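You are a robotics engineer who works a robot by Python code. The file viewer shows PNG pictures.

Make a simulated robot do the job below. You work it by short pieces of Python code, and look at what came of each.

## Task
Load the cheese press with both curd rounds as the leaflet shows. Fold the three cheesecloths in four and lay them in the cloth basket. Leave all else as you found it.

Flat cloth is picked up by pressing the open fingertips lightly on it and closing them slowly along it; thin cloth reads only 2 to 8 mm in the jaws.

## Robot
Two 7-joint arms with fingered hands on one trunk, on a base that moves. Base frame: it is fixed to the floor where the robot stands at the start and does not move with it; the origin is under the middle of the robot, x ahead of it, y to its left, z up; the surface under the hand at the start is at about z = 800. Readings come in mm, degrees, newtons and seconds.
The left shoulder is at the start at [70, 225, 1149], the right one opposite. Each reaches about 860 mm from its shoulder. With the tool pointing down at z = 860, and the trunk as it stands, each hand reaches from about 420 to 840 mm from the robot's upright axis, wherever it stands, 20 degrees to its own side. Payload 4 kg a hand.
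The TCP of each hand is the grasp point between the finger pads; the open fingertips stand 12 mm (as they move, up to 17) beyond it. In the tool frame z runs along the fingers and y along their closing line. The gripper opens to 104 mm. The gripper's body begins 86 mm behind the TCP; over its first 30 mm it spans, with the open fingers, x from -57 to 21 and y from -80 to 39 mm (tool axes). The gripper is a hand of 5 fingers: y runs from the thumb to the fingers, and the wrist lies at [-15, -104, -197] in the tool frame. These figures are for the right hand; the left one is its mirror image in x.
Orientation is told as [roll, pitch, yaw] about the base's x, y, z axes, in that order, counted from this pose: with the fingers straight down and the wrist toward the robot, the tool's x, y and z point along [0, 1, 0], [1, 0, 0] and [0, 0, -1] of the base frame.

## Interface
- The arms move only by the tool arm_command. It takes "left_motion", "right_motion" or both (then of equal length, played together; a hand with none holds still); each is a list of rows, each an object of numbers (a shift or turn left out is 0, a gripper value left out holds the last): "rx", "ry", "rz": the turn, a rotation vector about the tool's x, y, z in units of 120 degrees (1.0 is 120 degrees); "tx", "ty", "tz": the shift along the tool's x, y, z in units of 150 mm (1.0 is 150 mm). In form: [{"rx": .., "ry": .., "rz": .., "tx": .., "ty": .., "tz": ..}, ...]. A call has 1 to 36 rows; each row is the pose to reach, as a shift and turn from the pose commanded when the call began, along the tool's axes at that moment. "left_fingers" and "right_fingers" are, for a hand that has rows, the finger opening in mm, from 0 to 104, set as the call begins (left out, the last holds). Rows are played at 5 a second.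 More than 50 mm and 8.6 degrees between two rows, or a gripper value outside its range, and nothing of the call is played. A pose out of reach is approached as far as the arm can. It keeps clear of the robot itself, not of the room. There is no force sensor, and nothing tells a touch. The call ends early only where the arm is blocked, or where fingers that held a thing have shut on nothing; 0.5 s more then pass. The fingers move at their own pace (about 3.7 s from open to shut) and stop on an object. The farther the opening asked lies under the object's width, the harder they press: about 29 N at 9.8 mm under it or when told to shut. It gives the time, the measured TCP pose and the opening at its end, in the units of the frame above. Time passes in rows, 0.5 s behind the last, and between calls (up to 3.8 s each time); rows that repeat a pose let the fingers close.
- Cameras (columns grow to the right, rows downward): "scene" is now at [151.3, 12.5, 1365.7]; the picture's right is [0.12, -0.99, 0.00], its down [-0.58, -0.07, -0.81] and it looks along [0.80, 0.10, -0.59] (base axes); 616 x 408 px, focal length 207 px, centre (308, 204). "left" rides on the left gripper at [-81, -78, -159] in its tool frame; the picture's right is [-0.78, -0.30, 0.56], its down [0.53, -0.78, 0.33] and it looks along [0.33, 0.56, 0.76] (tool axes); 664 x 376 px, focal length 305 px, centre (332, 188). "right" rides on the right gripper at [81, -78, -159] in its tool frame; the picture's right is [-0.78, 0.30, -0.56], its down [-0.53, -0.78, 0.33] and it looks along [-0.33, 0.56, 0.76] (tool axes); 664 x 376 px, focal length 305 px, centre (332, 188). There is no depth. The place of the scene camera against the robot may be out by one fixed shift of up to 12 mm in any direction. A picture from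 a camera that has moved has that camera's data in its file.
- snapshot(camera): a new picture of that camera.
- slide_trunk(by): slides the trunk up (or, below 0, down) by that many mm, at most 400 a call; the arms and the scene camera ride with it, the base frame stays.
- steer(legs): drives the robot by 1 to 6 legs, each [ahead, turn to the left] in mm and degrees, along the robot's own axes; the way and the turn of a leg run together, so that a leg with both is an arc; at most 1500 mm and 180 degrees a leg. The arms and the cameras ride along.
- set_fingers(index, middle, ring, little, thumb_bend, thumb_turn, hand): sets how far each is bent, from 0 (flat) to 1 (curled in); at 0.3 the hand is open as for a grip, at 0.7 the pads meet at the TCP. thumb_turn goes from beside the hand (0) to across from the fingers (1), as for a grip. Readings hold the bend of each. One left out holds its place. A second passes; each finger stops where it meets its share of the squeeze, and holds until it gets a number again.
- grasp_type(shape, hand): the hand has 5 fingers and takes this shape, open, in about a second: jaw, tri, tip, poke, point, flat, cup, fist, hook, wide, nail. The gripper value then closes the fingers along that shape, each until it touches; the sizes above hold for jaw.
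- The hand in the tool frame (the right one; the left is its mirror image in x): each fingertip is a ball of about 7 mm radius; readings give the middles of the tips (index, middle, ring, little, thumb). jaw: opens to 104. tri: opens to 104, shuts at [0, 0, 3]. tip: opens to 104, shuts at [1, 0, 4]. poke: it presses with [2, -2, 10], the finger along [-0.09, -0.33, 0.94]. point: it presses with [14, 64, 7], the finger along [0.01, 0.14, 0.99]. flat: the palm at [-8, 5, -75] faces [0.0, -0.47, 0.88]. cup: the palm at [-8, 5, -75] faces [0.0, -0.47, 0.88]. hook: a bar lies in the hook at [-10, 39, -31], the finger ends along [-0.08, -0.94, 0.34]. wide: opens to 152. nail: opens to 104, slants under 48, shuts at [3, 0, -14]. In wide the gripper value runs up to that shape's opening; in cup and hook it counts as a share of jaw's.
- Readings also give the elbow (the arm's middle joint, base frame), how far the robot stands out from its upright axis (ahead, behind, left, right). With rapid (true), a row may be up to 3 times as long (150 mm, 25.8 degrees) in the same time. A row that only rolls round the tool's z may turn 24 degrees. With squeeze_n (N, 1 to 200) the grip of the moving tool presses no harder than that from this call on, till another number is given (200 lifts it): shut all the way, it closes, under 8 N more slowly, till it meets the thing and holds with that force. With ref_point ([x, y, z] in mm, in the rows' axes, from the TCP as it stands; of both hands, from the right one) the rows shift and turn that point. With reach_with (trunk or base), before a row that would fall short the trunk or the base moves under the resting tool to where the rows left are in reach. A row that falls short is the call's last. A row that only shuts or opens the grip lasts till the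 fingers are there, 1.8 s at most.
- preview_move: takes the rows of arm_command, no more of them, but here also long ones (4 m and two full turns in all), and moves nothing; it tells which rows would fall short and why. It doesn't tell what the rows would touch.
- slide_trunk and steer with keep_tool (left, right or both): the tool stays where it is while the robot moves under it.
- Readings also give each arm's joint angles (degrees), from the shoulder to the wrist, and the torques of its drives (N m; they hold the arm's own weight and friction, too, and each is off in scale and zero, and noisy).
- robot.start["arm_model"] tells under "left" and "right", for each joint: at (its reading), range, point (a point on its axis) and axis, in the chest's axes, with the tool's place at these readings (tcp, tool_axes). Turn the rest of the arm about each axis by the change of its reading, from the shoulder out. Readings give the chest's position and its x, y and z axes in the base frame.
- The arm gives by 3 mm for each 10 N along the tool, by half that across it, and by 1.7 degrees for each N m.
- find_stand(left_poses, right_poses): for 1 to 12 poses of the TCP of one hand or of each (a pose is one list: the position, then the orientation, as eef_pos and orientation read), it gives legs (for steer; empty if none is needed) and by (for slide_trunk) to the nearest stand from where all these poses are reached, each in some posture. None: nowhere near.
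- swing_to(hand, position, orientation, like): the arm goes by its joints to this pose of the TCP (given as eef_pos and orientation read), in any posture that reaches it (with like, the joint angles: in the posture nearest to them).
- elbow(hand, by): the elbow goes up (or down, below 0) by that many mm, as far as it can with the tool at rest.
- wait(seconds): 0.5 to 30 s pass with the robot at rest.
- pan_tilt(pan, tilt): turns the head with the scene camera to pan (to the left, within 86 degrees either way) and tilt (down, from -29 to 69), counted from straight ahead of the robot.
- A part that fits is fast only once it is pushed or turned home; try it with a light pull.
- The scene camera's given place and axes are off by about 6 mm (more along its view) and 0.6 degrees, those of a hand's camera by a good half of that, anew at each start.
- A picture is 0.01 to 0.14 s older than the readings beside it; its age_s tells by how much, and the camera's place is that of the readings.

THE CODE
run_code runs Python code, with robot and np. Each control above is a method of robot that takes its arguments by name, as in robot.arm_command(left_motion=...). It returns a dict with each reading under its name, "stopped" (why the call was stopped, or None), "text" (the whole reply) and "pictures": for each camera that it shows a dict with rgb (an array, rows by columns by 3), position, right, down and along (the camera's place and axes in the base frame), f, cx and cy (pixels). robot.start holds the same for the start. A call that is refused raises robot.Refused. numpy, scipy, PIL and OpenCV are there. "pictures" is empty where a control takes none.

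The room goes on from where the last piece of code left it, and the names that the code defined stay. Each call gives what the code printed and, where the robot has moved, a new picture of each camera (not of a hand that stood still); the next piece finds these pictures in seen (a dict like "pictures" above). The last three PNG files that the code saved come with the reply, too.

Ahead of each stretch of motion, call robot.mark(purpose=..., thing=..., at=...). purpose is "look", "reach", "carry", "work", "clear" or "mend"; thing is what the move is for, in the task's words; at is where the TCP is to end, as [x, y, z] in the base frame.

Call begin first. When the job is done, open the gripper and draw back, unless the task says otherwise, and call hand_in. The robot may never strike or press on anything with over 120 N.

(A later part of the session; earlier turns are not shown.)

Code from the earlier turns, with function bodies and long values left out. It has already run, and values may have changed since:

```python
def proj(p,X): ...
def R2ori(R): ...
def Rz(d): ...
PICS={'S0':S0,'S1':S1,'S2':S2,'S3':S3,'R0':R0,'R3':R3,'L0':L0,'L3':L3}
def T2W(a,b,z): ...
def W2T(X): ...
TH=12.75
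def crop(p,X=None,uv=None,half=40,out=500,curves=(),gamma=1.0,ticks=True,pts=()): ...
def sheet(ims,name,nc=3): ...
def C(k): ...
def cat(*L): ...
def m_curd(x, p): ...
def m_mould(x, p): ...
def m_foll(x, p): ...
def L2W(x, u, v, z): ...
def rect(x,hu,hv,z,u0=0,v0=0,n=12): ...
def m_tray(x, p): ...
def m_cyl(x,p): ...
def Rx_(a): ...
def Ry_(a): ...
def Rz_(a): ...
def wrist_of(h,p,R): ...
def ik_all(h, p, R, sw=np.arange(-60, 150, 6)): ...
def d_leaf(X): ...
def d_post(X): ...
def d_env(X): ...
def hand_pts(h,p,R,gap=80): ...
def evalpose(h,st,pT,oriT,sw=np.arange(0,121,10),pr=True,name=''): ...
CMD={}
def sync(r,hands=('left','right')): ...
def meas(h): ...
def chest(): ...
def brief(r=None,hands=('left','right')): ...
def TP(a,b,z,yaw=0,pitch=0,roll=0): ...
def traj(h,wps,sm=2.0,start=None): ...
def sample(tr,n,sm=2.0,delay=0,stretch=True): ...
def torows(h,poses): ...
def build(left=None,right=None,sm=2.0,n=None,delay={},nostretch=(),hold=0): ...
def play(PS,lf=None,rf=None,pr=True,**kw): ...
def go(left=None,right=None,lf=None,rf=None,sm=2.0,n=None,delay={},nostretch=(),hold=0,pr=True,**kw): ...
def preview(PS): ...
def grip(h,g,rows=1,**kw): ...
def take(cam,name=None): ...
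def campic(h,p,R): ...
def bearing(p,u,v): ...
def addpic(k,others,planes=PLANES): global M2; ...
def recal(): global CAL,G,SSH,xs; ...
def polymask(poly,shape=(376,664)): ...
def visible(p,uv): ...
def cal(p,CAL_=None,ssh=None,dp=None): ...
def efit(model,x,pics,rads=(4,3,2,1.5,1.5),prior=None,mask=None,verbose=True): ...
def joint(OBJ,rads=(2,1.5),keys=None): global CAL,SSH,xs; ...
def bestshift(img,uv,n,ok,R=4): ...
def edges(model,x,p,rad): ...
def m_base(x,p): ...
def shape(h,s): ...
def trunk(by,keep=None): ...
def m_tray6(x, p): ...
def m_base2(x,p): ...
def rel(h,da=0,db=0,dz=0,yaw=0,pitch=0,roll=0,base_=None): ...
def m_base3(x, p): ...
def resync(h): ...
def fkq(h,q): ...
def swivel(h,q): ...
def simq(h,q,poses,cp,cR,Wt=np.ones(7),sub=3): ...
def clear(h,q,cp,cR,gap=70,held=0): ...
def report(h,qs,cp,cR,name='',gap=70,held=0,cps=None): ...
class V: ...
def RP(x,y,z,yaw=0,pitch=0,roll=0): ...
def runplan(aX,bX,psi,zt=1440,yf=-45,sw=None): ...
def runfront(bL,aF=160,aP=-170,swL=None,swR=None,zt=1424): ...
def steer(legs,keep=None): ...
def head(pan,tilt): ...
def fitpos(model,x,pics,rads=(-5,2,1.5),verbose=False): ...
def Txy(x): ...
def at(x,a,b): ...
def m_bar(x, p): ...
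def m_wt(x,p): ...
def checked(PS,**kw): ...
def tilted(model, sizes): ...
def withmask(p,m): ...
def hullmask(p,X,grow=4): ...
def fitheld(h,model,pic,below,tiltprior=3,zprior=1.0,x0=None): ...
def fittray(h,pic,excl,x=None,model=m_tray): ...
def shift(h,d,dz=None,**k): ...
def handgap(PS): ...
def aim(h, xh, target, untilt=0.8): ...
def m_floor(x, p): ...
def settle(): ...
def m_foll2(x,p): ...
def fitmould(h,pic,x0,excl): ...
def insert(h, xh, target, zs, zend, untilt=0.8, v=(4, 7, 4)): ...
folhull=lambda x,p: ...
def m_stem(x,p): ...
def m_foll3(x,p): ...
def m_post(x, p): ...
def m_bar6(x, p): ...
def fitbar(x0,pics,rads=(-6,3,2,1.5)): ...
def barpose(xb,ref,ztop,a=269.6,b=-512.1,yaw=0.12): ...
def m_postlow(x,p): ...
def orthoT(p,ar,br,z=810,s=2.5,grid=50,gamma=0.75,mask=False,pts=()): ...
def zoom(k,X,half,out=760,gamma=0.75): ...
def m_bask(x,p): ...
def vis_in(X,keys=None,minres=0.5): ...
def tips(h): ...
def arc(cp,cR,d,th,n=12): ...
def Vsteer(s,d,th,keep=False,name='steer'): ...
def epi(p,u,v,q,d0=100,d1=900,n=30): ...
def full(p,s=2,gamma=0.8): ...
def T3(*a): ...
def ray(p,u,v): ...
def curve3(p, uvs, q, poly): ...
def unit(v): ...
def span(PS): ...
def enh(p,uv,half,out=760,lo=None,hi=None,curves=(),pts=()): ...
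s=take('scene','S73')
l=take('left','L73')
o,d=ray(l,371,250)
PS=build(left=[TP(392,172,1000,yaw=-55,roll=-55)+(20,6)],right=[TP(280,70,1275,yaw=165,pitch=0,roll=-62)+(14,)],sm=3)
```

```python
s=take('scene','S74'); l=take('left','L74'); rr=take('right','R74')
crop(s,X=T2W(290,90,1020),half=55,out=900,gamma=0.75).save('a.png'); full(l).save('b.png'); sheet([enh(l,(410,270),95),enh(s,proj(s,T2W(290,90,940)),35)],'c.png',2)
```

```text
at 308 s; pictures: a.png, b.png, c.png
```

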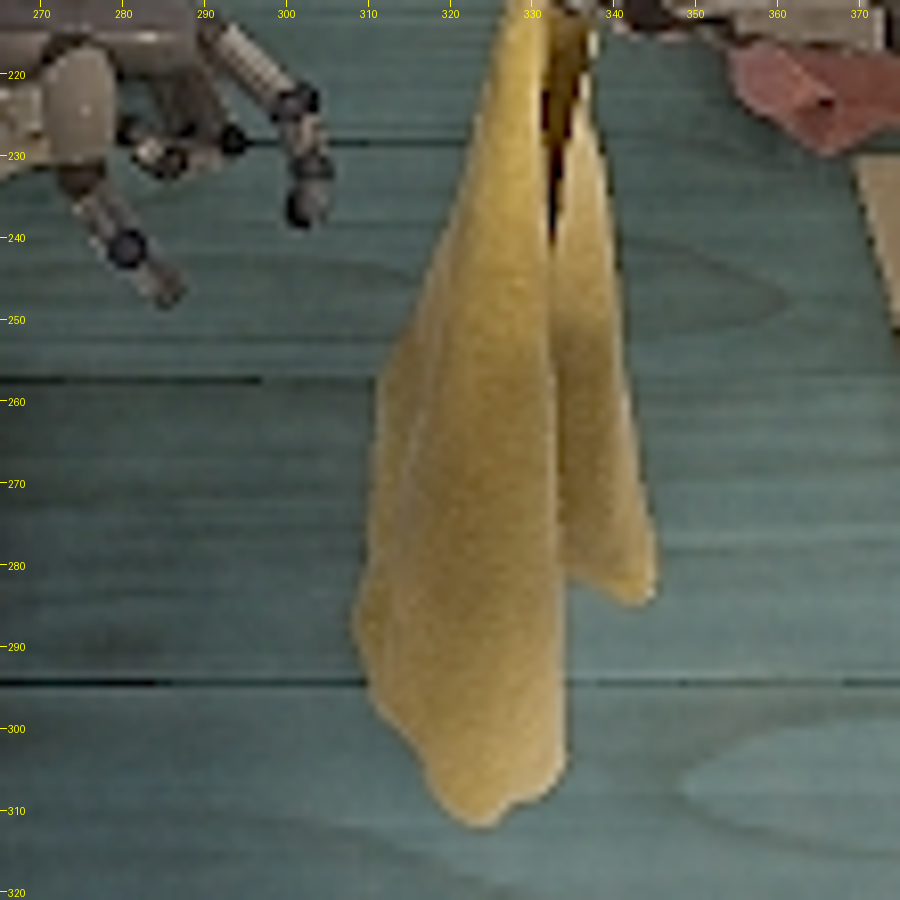

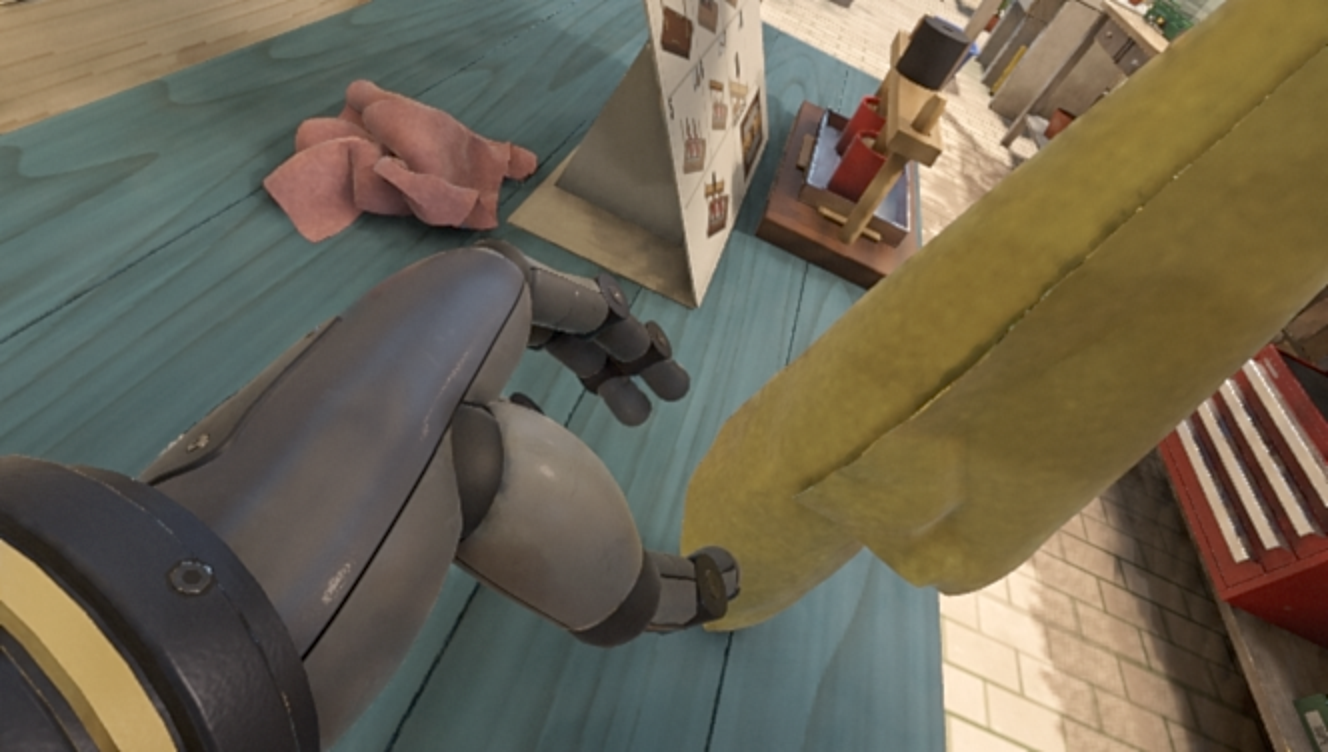

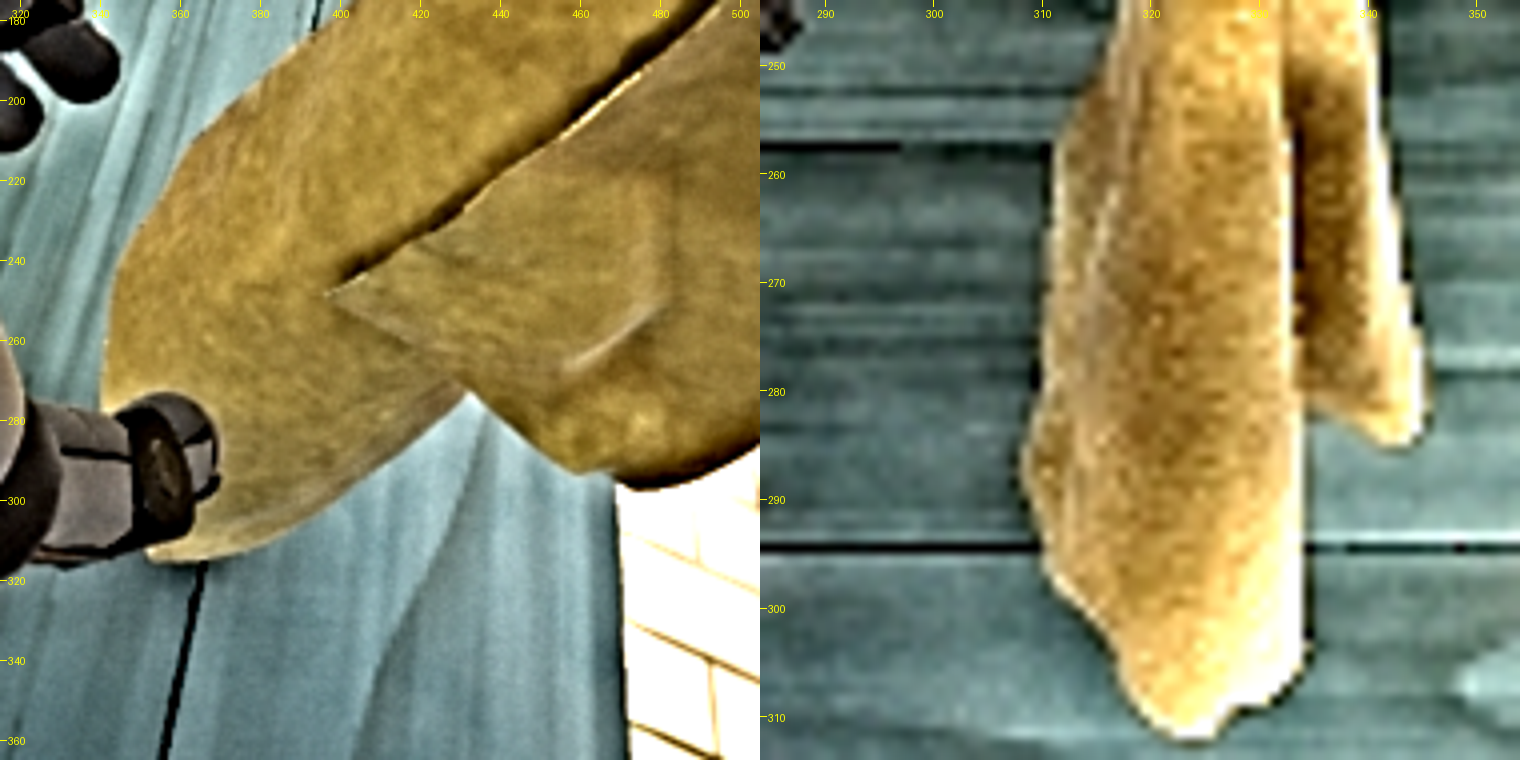

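```python
def moved(p,fromP,toP,dyaw):
    q=dict(p); Q=Rz(dyaw)
    q['position']=toP+Q@(np.array(p['position'])-fromP)
    for k in('right','down','along'): q[k]=Q@np.array(p[k])
    return q
l73=moved(C('L73'),PICS['L73']['tcp']['right'][0],PICS['L74']['tcp']['right'][0],0)
PR=W2T(meas('right')[0])
A_,e=T3((l,397,248),(l73,368,251)); print('A',A_.round(1),e,np.linalg.norm(A_-PR),proj(s,T2W(*A_)))
print('cam',W2T(np.array(l['position'])))
pl=[(311,257),(310.5,270),(310,280),(308.3,287),(310,297),(316,303),(318,309),(324,312)]
b_=curve3(l,[(410,258),(422,266),(432,273),(447,285),(460,293),(478,297)],s,pl)
print([round(np.linalg.norm(x-PR)) for x in b_])
for uv in [(397,248),(352,315),(341,262),(362,212)]:
    o,d=ray(l,*uv); print(uv)
    for tt in range(240,400,20): X=o+d*tt; print('   ',np.round(W2T(X)),np.round(proj(s,X),1),np.round(proj(l73,X)),round(np.linalg.norm(W2T(X)-PR)))
```

```text
A [329.7 116.2 951.5] 2.0 330.51747442654613 [310.7  265.21]
cam [ 415.17  289.13 1156.14]
(410, 258) [314.8 117.2 944.6] 0.05
(422, 266) [301.2 117.7 942.1] 0.05
(432, 273) [289.6 118.3 939.7] 0.07
(447, 285) [272.7 121.9 937.5] 0.06
(460, 293) [258.5 123.  936.2] 0.01
(478, 297) [218.9  98.3 910.2] 0.02
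[336, 337, 339, 342, 344, 371]
(397, 248)
    [343. 143. 980.] [302.4 256.9] [362. 231.] 310
    [337. 130. 966.] [306.3 261. ] [363. 241.] 320
    [331. 118. 951.] [310.1 264.9] [364. 251.] 332
    [325. 106. 936.] [313.8 268.8] [365. 259.] 344
    [319.  94. 922.] [317.4 272.6] [366. 267.] 356
    [313.  82. 907.] [321.  276.4] [366. 275.] 370
    [307.  69. 892.] [324.6 280.1] [367. 282.] 384
    [301.  57. 878.] [328.  283.7] [368. 288.] 398
(352, 315)
    [355. 189. 946.] [288.8 259.1] [304. 246.] 358
    [350. 181. 929.] [291.5 263.1] [303. 258.] 370
    [345. 173. 911.] [294.2 267. ] [302. 269.] 383
    [340. 164. 894.] [296.7 270.8] [302. 278.] 397
    [335. 156. 876.] [299.3 274.5] [301. 287.] 412
    [330. 148. 859.] [301.7 278.1] [300. 295.] 426
    [325. 139. 841.] [304.1 281.6] [300. 303.] 441
    [320. 131. 824.] [306.5 285.1] [299. 310.] 457
(341, 262)
    [377. 160. 958.] [297.7 251.7] [321. 217.] 344
    [373. 149. 941.] [301.  255.1] [321. 227.] 356
    [370. 138. 925.] [304.2 258.4] [321. 236.] 368
    [367. 127. 908.] [307.3 261.7] [321. 244.] 381
    [364. 117. 892.] [310.4 264.9] [321. 251.] 395
    [360. 106. 875.] [313.4 268. ] [320. 258.] 410
    [357.  95. 858.] [316.3 271. ] [320. 264.] 424
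    [354.  84. 842.] [319.1 273.9] [320. 270.] 439
(362, 212)
    [377. 127. 983.] [307.3 247.2] [356. 199.] 313
    [374. 114. 969.] [311.4 250.4] [356. 208.] 323
    [371. 100. 954.] [315.4 253.6] [357. 216.] 335
    [368.  86. 940.] [319.3 256.6] [358. 224.] 347
    [365.  73. 926.] [323.1 259.6] [358. 230.] 359
    [362.  59. 911.] [326.8 262.6] [359. 236.] 373
    [358.  46. 897.] [330.5 265.4] [359. 242.] 387
    [355.  32. 882.] [334.  268.2] [360. 247.] 401
at 308 s; pictures: none, as the robot has not moved
```

```python
def atF(h,F,R,gap,which='fingers'):
    off=np.array([0,(gap/2+7)*(1 if which=='fingers' else -1),4.]); return (T2W(*F)-R@off,R)
Rl=TP(0,0,0,yaw=-68,roll=-60)[1]
PS=build(left=[atF('left',(326,145,954),Rl,80)+(18,5),atF('left',(318,58,954),Rl,80)+(14,)],right=[rel('right',dz=40)+(12,)],nostretch=('right',),sm=2)
print(handgap(PS)); checked(PS,lf=80)
```

```text
219.96545919202117
left(14)     arm leaf 387 post 585 | hand leaf 242 post 399 wall 440 | marg 25 J6 | L 606-608 | sw 49..54 end 49 [ 45  10 -54  44 109 -83 -34]
right(14)    arm leaf 339 post 254 | hand leaf 293 post 330 wall 572 | marg 24 J5 | L 414-416 | sw 65..67 end 65 [  70   47  -54  106  140  -76 -129]
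t 311.5 chest [-169.5, 89.9, 1370.6] hd 12.60
left T [303.7 102.9 956.3] oriT [-60.   0. -68.] err [0.1 0.  0.3] gap 78.6 q [ 44  10 -54  44 109 -83 -34] elbT [ 163  389 1145]
right T [ 280.2   69.7 1314.5] oriT [-61.9   0.2 164.9] err [ 0.2 -0.3 -0.5] gap 0.0 q [  69   47  -53  106  139  -77 -129] elbT [ 149 -331 1297]
at 312 s; pictures: scene, right, left
```

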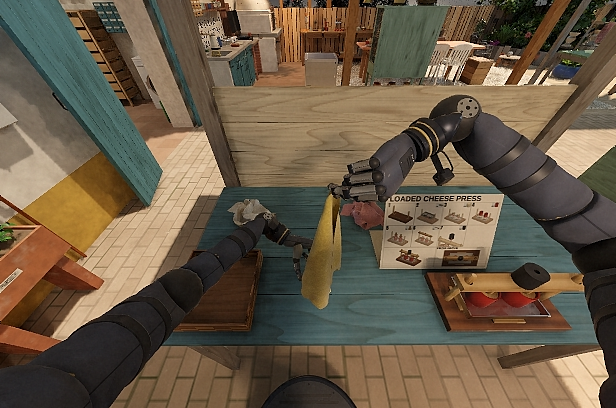

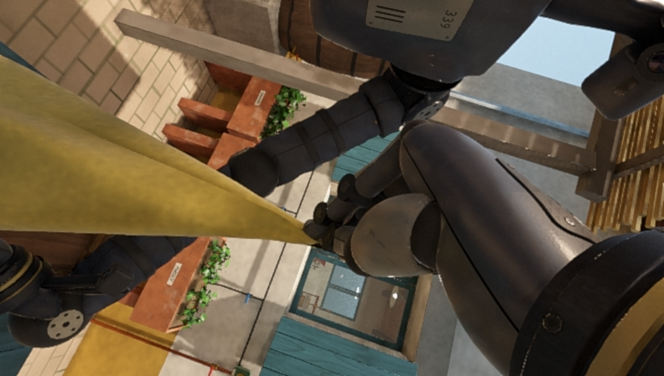

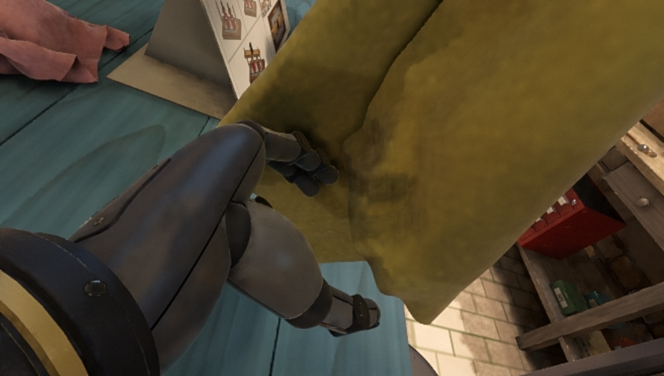

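```python
s=take('scene','S75'); l=take('left','L75')
crop(s,X=T2W(290,70,1020),half=55,out=900,gamma=0.75).save('a.png'); full(l).save('b.png')
```

```text
at 313 s; pictures: a.png, b.png
```

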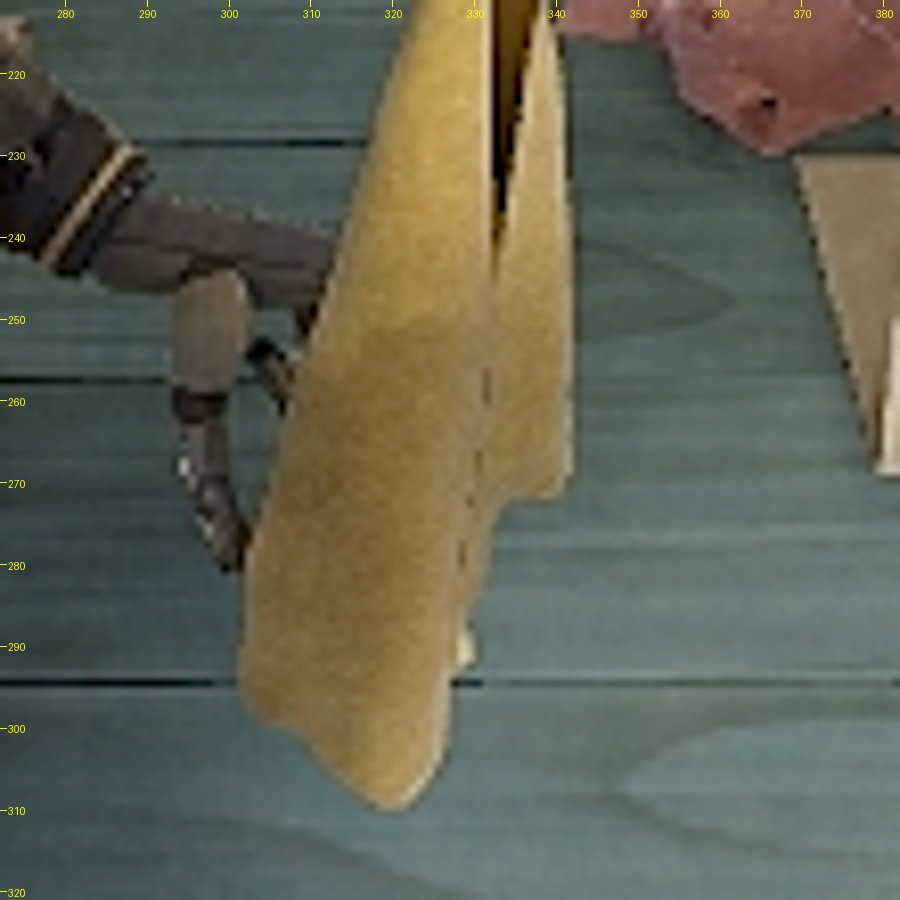

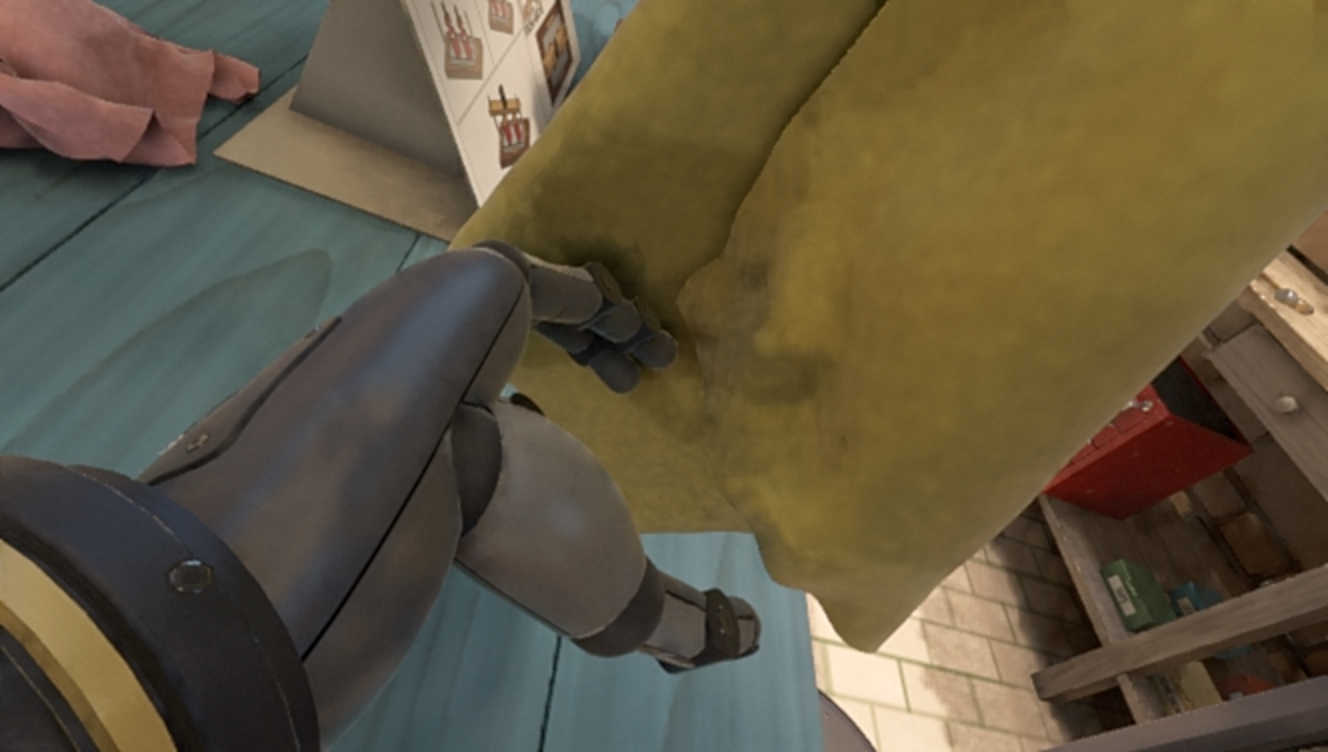

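```python
def ondist(p,u,v,P,dist):
    o,d=ray(p,u,v); w=o-P; b=w@d; c=w@w-dist**2; q=b*b-c
    return [o+d*(-b+sg*np.sqrt(max(q,0))) for sg in(-1,1)]
PRw=meas('right')[0]; p,R=meas('left')
for X in ondist(l,339.5,149,PRw,331): print(np.round(W2T(X),1),'tool',np.round(R.T@(X-p),1))
for uv,dd in [((348,175),332),((353,210),334),((362,245),338),((377,270),340),((387,291),344),((362,130),312),((368,105),295),((390,68),270)]:
    X=ondist(l,*uv,PRw,dd)[1]; print(uv,np.round(W2T(X),1),'tool',np.round(R.T@(X-p),1),np.round(proj(s,X)))
print(np.round([W2T(t) for t in tips('left')[[0,1,4]]],1),W2T(np.array(l['position'])))
enh(l,(360,180),100,out=1000).save('a.png')
```

```text
[ 406.8  355.5 1205.8] tool [-120.9 -195.4 -289.7]
[317.7  55.  986. ] tool [-28.2  49.6 -10.5]
(348, 175) [310.   74.8 983.9] tool [-26.2  28.4  -9.7] [324. 266.]
(353, 210) [305.9 101.7 983. ] tool [-22.4   1.9 -14.7] [316. 267.]
(362, 245) [299.4 122.6 981.2] tool [-19.9 -19.9 -15.4] [309. 270.]
(377, 270) [290.8 135.1 981. ] tool [-21.4 -34.7 -12.5] [305. 272.]
(387, 291) [284.1 144.  978.6] tool [-20.7 -45.4  -8.8] [302. 275.]
(362, 130) [ 310.4   52.5 1004.4] tool [-48.1  49.2 -13. ] [332. 262.]
(368, 105) [ 315.6   53.  1022.1] tool [-60.8  50.7 -26.3] [332. 258.]
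(390, 68) [ 316.    54.1 1047.3] tool [-82.3  49.9 -39.5] [332. 253.]
[[313.3  56.5 962. ]
 [322.4  59.3 947. ]
 [283.1 146.1 954.3]] [ 365.64  216.7  1104.25]
at 313 s; pictures: a.png
```

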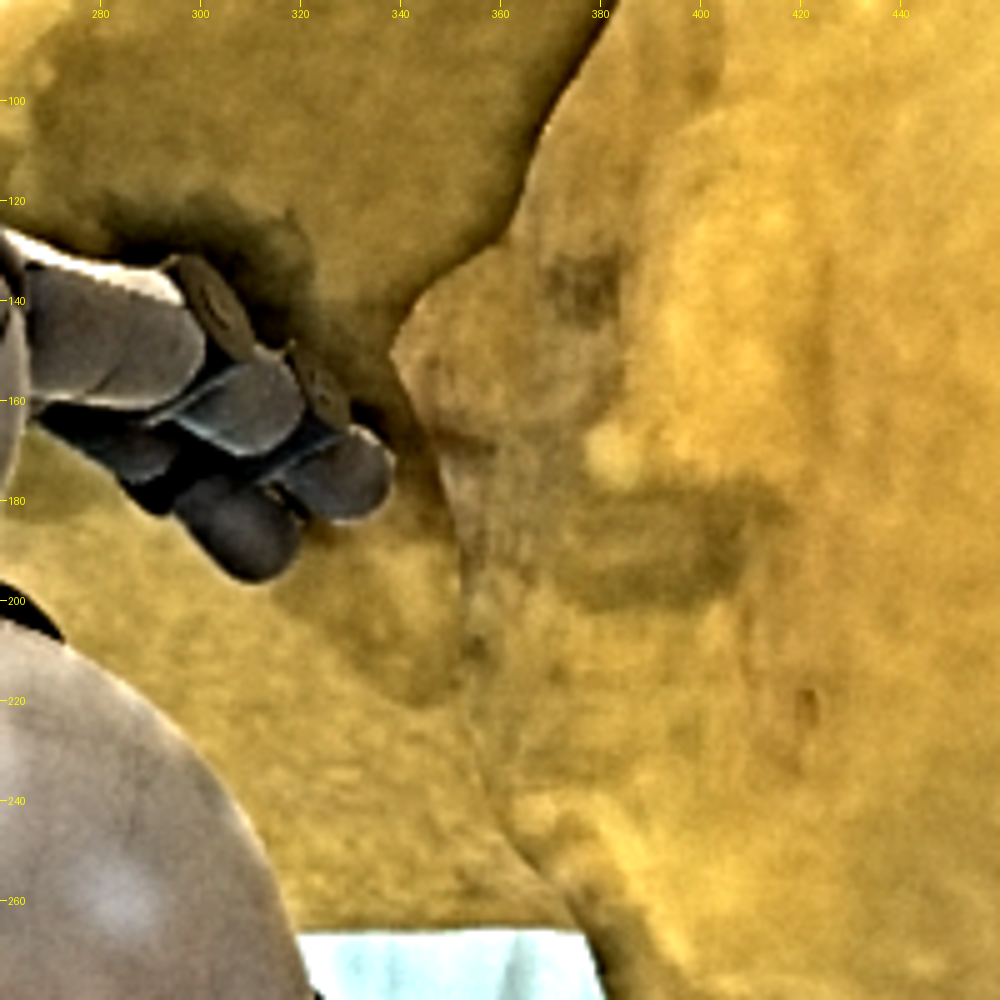

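```python
def Rfrom(z,y):
    z=unit(z); y=np.array(y,float); y=unit(y-(y@z)*z); x=np.cross(y,z); return Rz(TH)@np.c_[x,y,z]
def hd(h,el=0): return np.array([np.cos(np.radians(h))*np.cos(np.radians(el)),np.sin(np.radians(h))*np.cos(np.radians(el)),np.sin(np.radians(el))])
def pose_report(v):
    _,_,S_,E_,W_,_,_=fkq(v.h,v.q); print('      elbow',np.round(W2T(v.cp+v.cR@E_)),'wrist',np.round(W2T(v.cp+v.cR@W_)))
for h_,el in [(-90,20),(-75,20),(-90,10),(-60,20)]:
    Rp=Rfrom(hd(h_,el),[0,0,-1])
    v=V('left'); v.go([TP(310,190,975,yaw=-40,roll=-70),(T2W(285,180,995),Rp)],'palm up %d %d'%(h_,el)); pose_report(v)
    v.go([(T2W(285,105,995),Rp),(T2W(285,105,1030),Rp)],'in'); pose_report(v)
    print('     cam',np.round(W2T(campic('left',T2W(285,105,995),Rp)['position'])))
```

```text
palm up -90 20 (19) arm leaf 398 post 595 | hand leaf 250 post 406 wall 484 | marg 32 J6 | L 490-603 | sw 49..72 end 72 [ 23  44 -56  87 130 -50  78]
      elbow [  34.  565. 1144.] wrist [ 270.  401. 1026.]
in (5)       arm leaf 490 post 626 | hand leaf 295 post 423 wall 559 | marg 34 J5 | L 464-489 | sw 66..71 end 66 [ 29  39 -63  94 123 -40  91]
      elbow [  64.  544. 1141.] wrist [ 270.  326. 1061.]
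     cam [ 366.  281. 1014.]
palm up -75 20 (20) arm leaf 398 post 595 | hand leaf 250 post 406 wall 484 | marg 30 J5 | L 451-603 | sw 49..74 end 74 [ 16  47 -57  98 133 -29  79]
      elbow [   2.  582. 1147.] wrist [ 213.  390. 1026.]
in (5)       arm leaf 503 post 617 | hand leaf 294 post 419 wall 607 | marg 32 J5 | L 424-450 | sw 69..73 end 72 [ 30  44 -73 104 123 -14  95]
      elbow [  56.  565. 1156.] wrist [ 213.  315. 1061.]
     cam [ 318.  296. 1014.]
palm up -90 10 (20) arm leaf 398 post 594 | hand leaf 249 post 406 wall 484 | marg 32 J6 | L 463-603 | sw 49..76 end 76 [ 28  48 -62  95 118 -44  93]
      elbow [  46.  581. 1168.] wrist [ 270.  392. 1064.]
in (5)       arm leaf 491 post 622 | hand leaf 300 post 430 wall 559 | marg 43 J4 | L 440-462 | sw 70..75 end 70 [ 36  42 -69 100 107 -37 110]
      elbow [  83.  556. 1166.] wrist [ 270.  317. 1099.]
     cam [ 366.  275. 1044.]
palm up -60 20 (21) arm leaf 398 post 595 | hand leaf 250 post 406 wall 484 | marg 22 J5 | L 418-603 | sw 49..72 end 72 [ 10  48 -58 106 142  -8  71]
      elbow [ -23.  585. 1144.] wrist [ 161.  364. 1026.]
in (5)       arm leaf 506 post 598 | hand leaf 295 post 414 wall 650 | marg 17 J5 | L 394-418 | sw 67..71 end 70 [ 28  44 -79 111 146  10  73]
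      elbow [  48.  564. 1151.] wrist [ 161.  289. 1061.]
     cam [ 267.  298. 1014.]
at 313 s; pictures: none, as the robot has not moved
```

```python
Rp=Rfrom(hd(-90,20),[0,0,-1])
robot.mark(purpose='reach',thing='second corner of the yellow cheesecloth',at=list(map(float,T2W(305,120,1010))))
PS=build(left=[TP(318,195,965,yaw=-52,roll=-65)+(25,),(T2W(290,190,995),Rp)],sm=3)
print(handgap(PS)); checked(PS,lf=50)
```

```text
223.6977648176533
left(21)     arm leaf 394 post 592 | hand leaf 247 post 404 wall 481 | marg 32 J6 | L 495-606 | sw 49..72 end 72 [ 23  44 -55  86 130 -52  78]
t 317.8 chest [-169.7, 90.1, 1370.7] hd 12.60
left T [289.7 190.  994.9] oriT [-179.8   69.9  -89.6] err [-0.3 -0.  -0.1] gap 49.4 q [ 24  44 -57  86 133 -50  76] elbT [  36  569 1149]
at 318 s; pictures: scene, left
```

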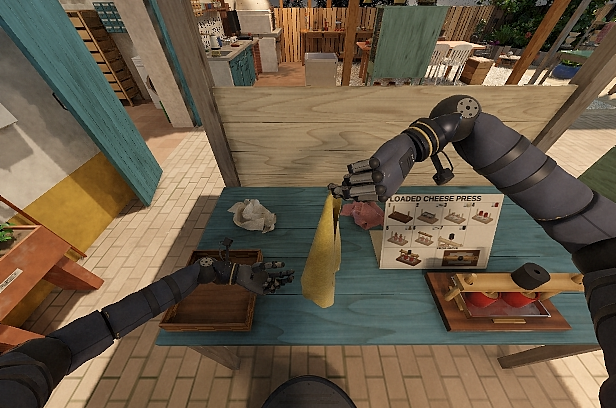

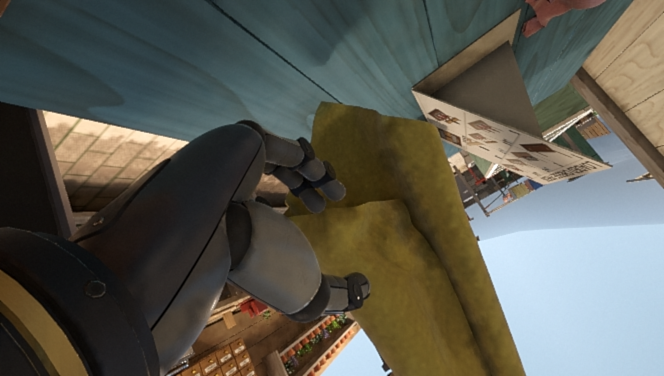

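```python
s=take('scene','S76'); l=take('left','L76')
crop(s,X=T2W(290,100,1020),half=55,out=900,gamma=0.75).save('a.png'); full(l).save('b.png')
```

```text
at 318 s; pictures: a.png, b.png
```

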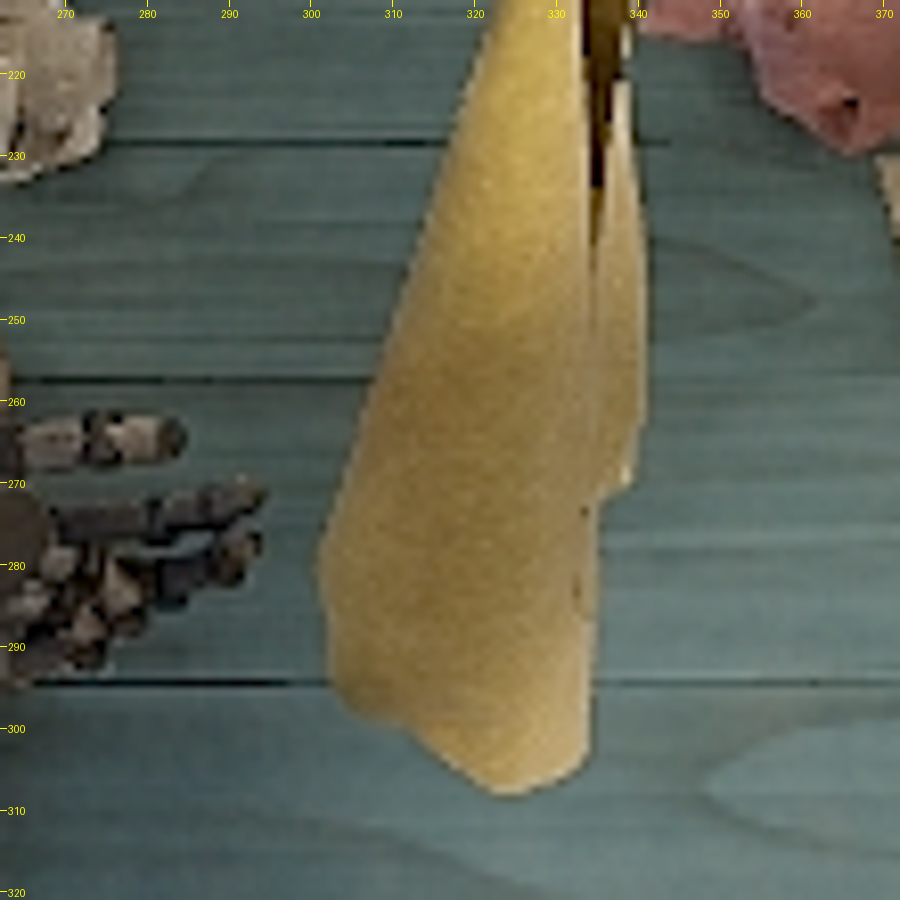

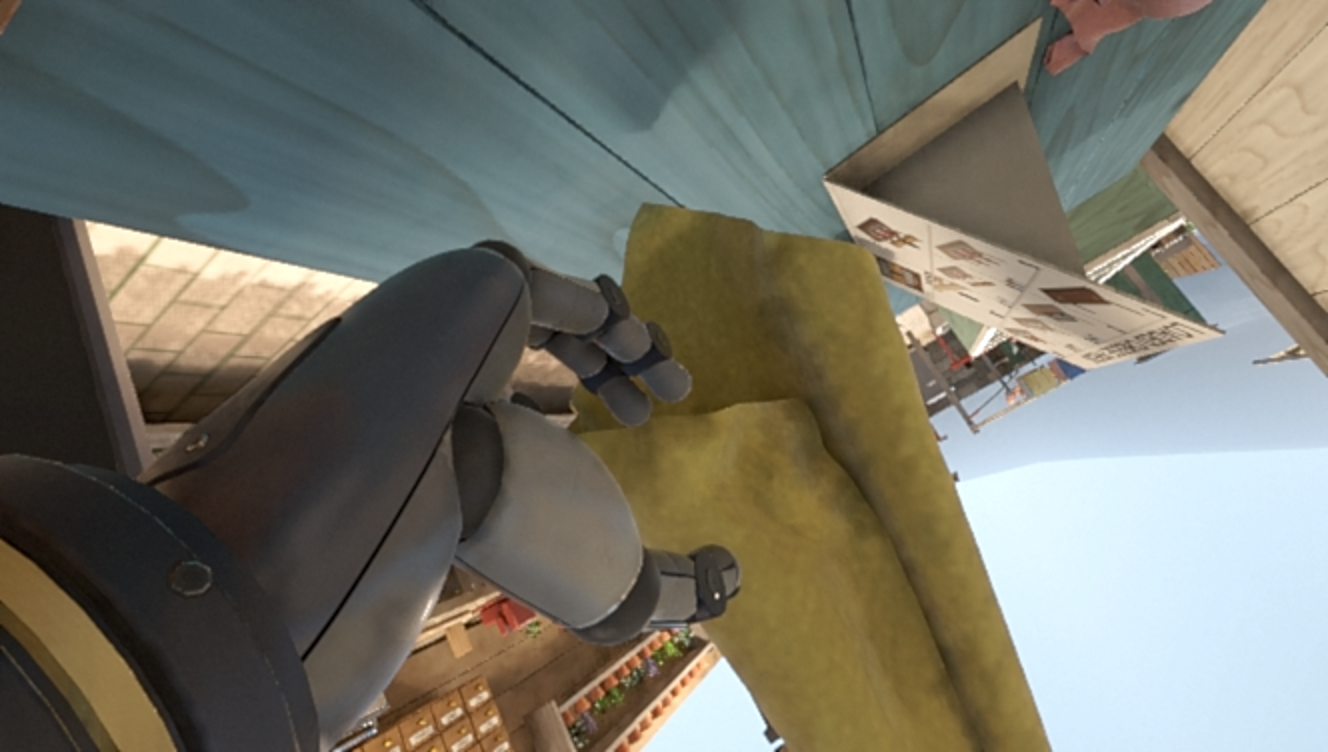

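```python
PR=W2T(meas('right')[0]); print('cam',W2T(np.array(l['position'])),PR)
for uv in [(402,200),(380,201),(360,205),(340,208),(315,213),(292,217),(322,102),(383,116)]:
    o,d=ray(l,*uv); print(uv)
    for tt in range(220,360,20): X=o+d*tt; print('   ',np.round(W2T(X)),np.round(proj(s,X),1),round(np.linalg.norm(W2T(X)-PR)))
im=enh(l,(370,210),110,out=1000).rotate(180); im.save('a.png')
```

```text
cam [ 366.89  368.7  1017.68] [ 280.06   70.02 1314.6 ]
(402, 200)
    [331. 153. 993.] [298.9 258.3] 336
    [327. 133. 991.] [305.2 259.7] 333
    [324. 114. 989.] [311.5 261. ] 332
    [321.  94. 986.] [317.9 262.3] 332
    [318.  75. 984.] [324.2 263.6] 332
    [314.  55. 982.] [330.6 264.9] 335
    [311.  35. 980.] [337.  266.2] 338
(380, 201)
    [318. 157. 986.] [297.7 263.3] 342
    [313. 137. 983.] [304.  265.1] 340
    [309. 118. 980.] [310.2 266.9] 339
    [304.  99. 978.] [316.5 268.7] 339
    [300.  80. 975.] [322.8 270.5] 341
    [295.  60. 972.] [329.1 272.3] 343
    [291.  41. 969.] [335.5 274.1] 347
(360, 205)
    [304. 161. 982.] [296.2 268. ] 346
    [299. 142. 978.] [302.4 270.2] 344
    [293. 123. 975.] [308.6 272.5] 344
    [287. 104. 972.] [314.8 274.7] 345
    [282.  85. 968.] [321.1 277. ] 346
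    [276.  66. 965.] [327.4 279.3] 349
    [270.  47. 962.] [333.7 281.6] 354
(340, 208)
    [292. 166. 977.] [294.5 272.6] 352
    [285. 148. 973.] [300.5 275.3] 350
    [278. 129. 969.] [306.6 278. ] 351
    [271. 111. 965.] [312.7 280.8] 352
    [265.  92. 962.] [318.9 283.5] 354
    [258.  74. 958.] [325.1 286.3] 357
    [251.  55. 954.] [331.4 289.1] 362
(315, 213)
    [276. 174. 971.] [291.7 278.4] 359
    [268. 156. 967.] [297.6 281.7] 358
    [260. 138. 963.] [303.5 285. ] 359
    [251. 121. 959.] [309.5 288.4] 361
    [243. 103. 954.] [315.5 291.8] 364
    [235.  85. 950.] [321.6 295.2] 367
    [227.  67. 946.] [327.8 298.6] 372
(292, 217)
    [263. 182. 966.] [288.8 283.6] 366
    [253. 165. 962.] [294.5 287.4] 366
    [244. 148. 957.] [300.2 291.3] 368
    [234. 131. 952.] [305.9 295.2] 370
    [225. 114. 948.] [311.8 299.1] 374
    [215.  97. 943.] [317.7 303.1] 378
    [206.  80. 938.] [323.7 307.2] 384
(322, 102)
    [324. 182. 910.] [291.2 273.1] 422
    [320. 165. 900.] [296.4 275.5] 427
    [316. 148. 890.] [301.4 277.9] 433
    [312. 131. 881.] [306.4 280.3] 439
    [308. 114. 871.] [311.4 282.6] 447
    [304.  97. 861.] [316.3 285. ] 455
    [300.  80. 851.] [321.1 287.3] 464
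(383, 116)
    [352. 164. 938.] [296.4 261.3] 395
    [350. 146. 931.] [302.  262.7] 397
    [349. 127. 924.] [307.5 264.2] 401
    [348. 108. 916.] [312.9 265.6] 406
    [346.  90. 909.] [318.3 267. ] 411
    [345.  71. 902.] [323.6 268.4] 418
    [344.  53. 895.] [328.8 269.7] 425
at 318 s; pictures: a.png
```

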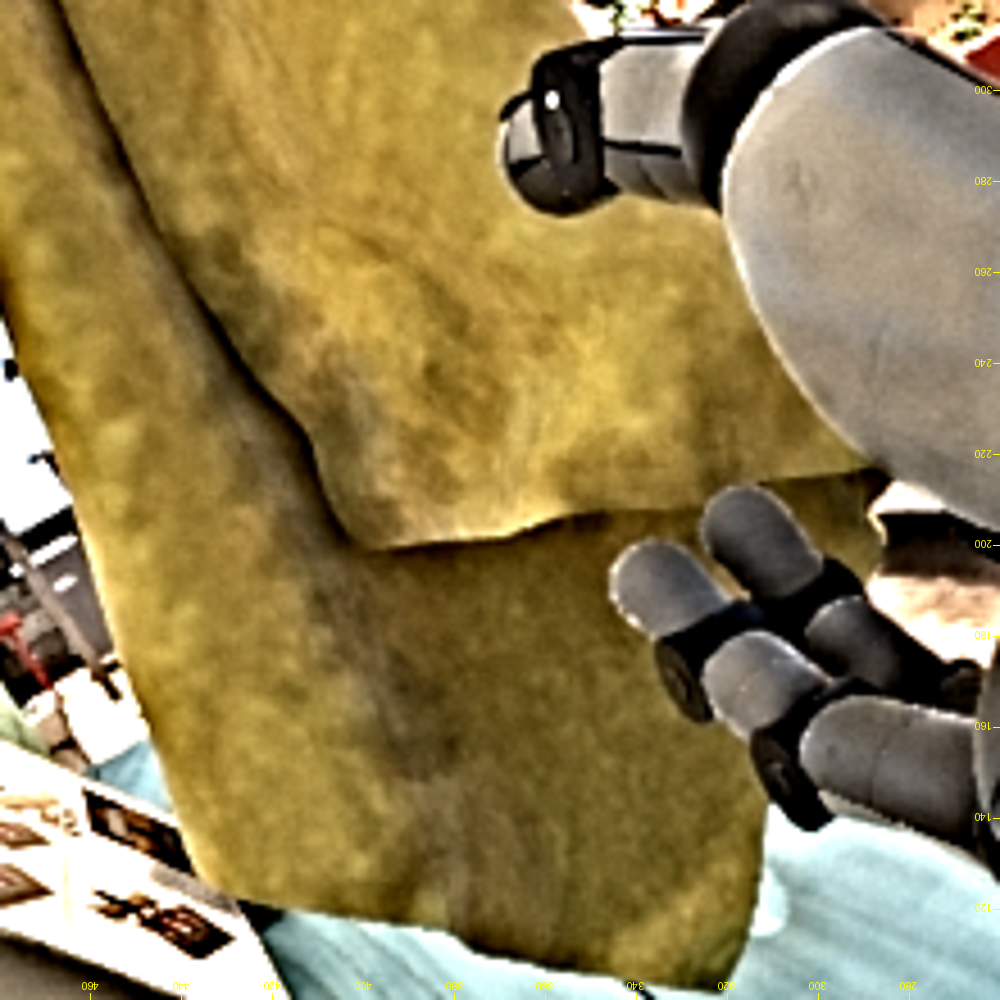

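```python
Rp=Rfrom(hd(-125,20),[0,0,-1])
PS=build(left=[atF('left',(312,140,955),Rp,50)+(20,6),atF('left',(288,103,957),Rp,50)+(15,),atF('left',(288,103,997),Rp,50)+(12,)],sm=1.5)
checked(PS)
s=take('scene','S77'); l=take('left','L77')
sheet([crop(l,uv=(350,225),half=110,out=760,gamma=0.65).rotate(180),crop(s,X=T2W(290,100,1000),half=45,out=760,gamma=0.75)],'a.png',2)
```

```text
left(14)     arm leaf 426 post 617 | hand leaf 294 post 433 wall 441 | marg 21 J6 | L 502-617 | sw 66..73 end 66 [ 47  22 -67  57 127 -86  73]
t 321.0 chest [-169.7, 90.1, 1369.7] hd 12.59
left T [ 296.3  115.4 1025.3] oriT [-179.9   69.9 -124.8] err [-0.2  0.3 -0.4] gap 49.4 q [ 47  22 -67  58 127 -86  73] elbT [ 159  454 1161]
at 321 s; pictures: scene, left, a.png
```

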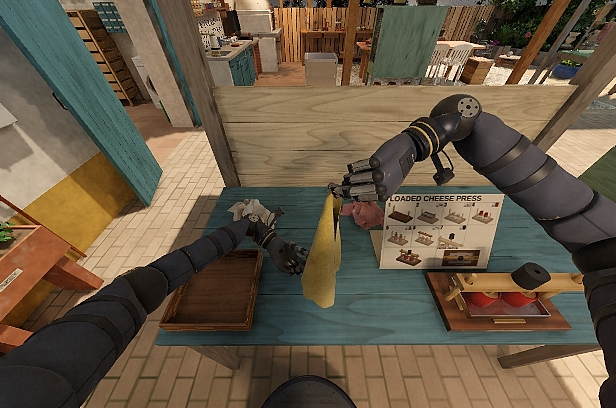

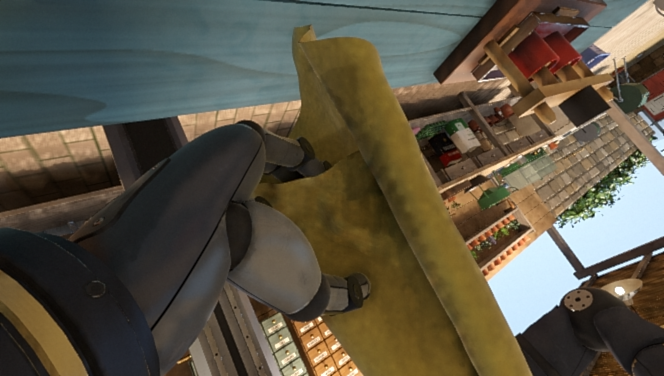

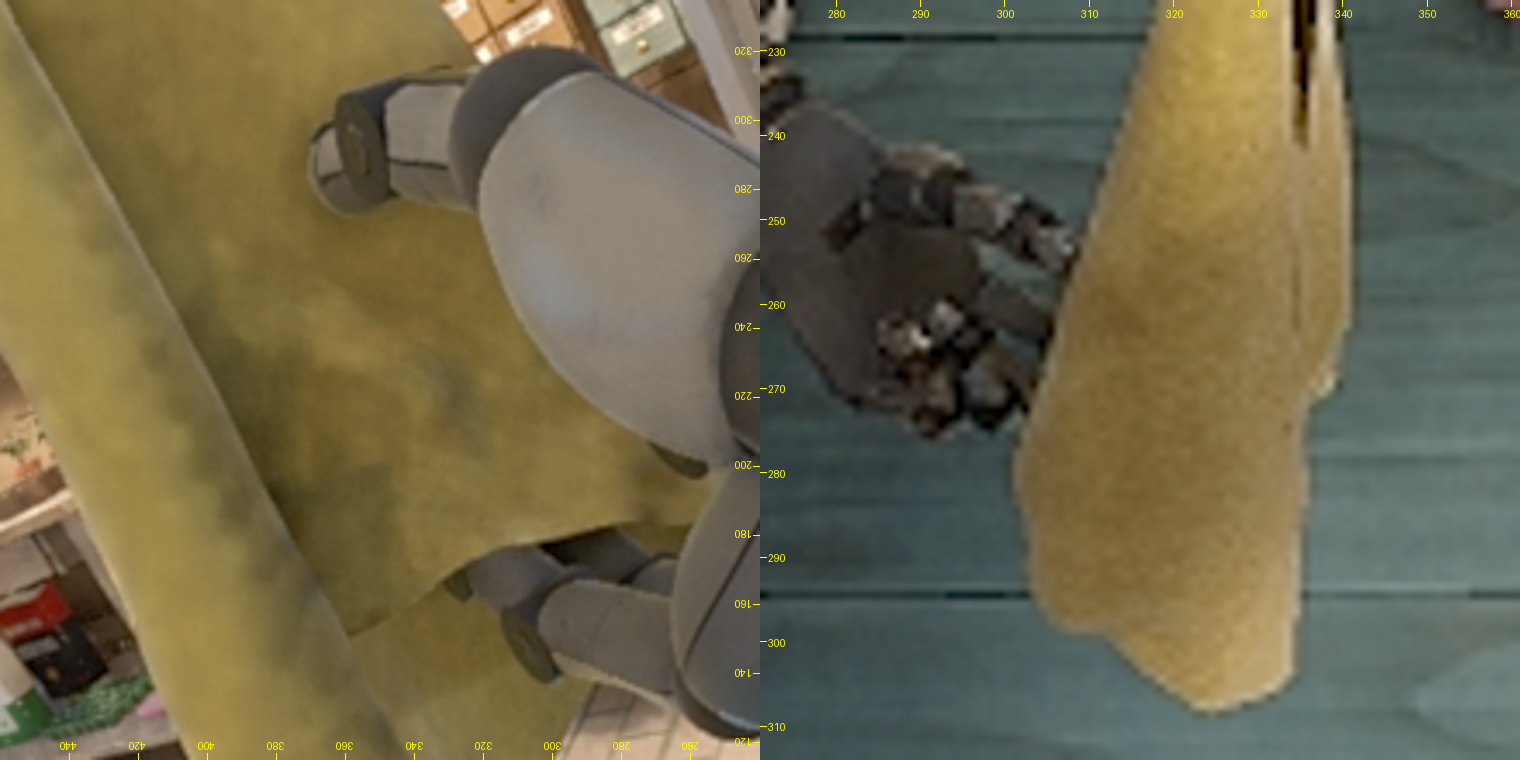

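```python
PS=build(left=[rel('left',da=3,db=35)+(9,)],right=[rel('right',da=-38,db=-3)+(9,)],sm=1.5)
checked(PS)
s=take('scene','S78'); l=take('left','L78')
sheet([crop(l,uv=(350,225),half=110,out=760,gamma=0.65).rotate(180),crop(s,X=T2W(270,110,1000),half=45,out=760,gamma=0.75)],'a.png',2)
```

```text
left(6)      arm leaf 432 post 622 | hand leaf 306 post 436 wall 458 | marg 25 J6 | L 579-580 | sw 66..68 end 68 [ 47  25 -67  57 128 -89  71]
right(6)     arm leaf 370 post 263 | hand leaf 321 post 355 wall 575 | marg 23 J5 | L 379-414 | sw 65..66 end 66 [  67   52  -51  115  141  -73 -127]
t 322.9 chest [-169.5, 90.0, 1369.4] hd 12.60
left T [ 298.9  150.1 1025.5] oriT [-179.8   69.9 -124.9] err [-0.5  0.1 -0.2] gap 49.4 q [ 46  25 -66  58 128 -89  71] elbT [ 154  472 1164]
right T [ 242.4   66.6 1314.6] oriT [-61.9   0.2 164.9] err [ 0.4 -0.4 -0.4] gap 0.0 q [  68   52  -52  115  141  -73 -127] elbT [ 128 -350 1299]
at 323 s; pictures: scene, right, left, a.png
```

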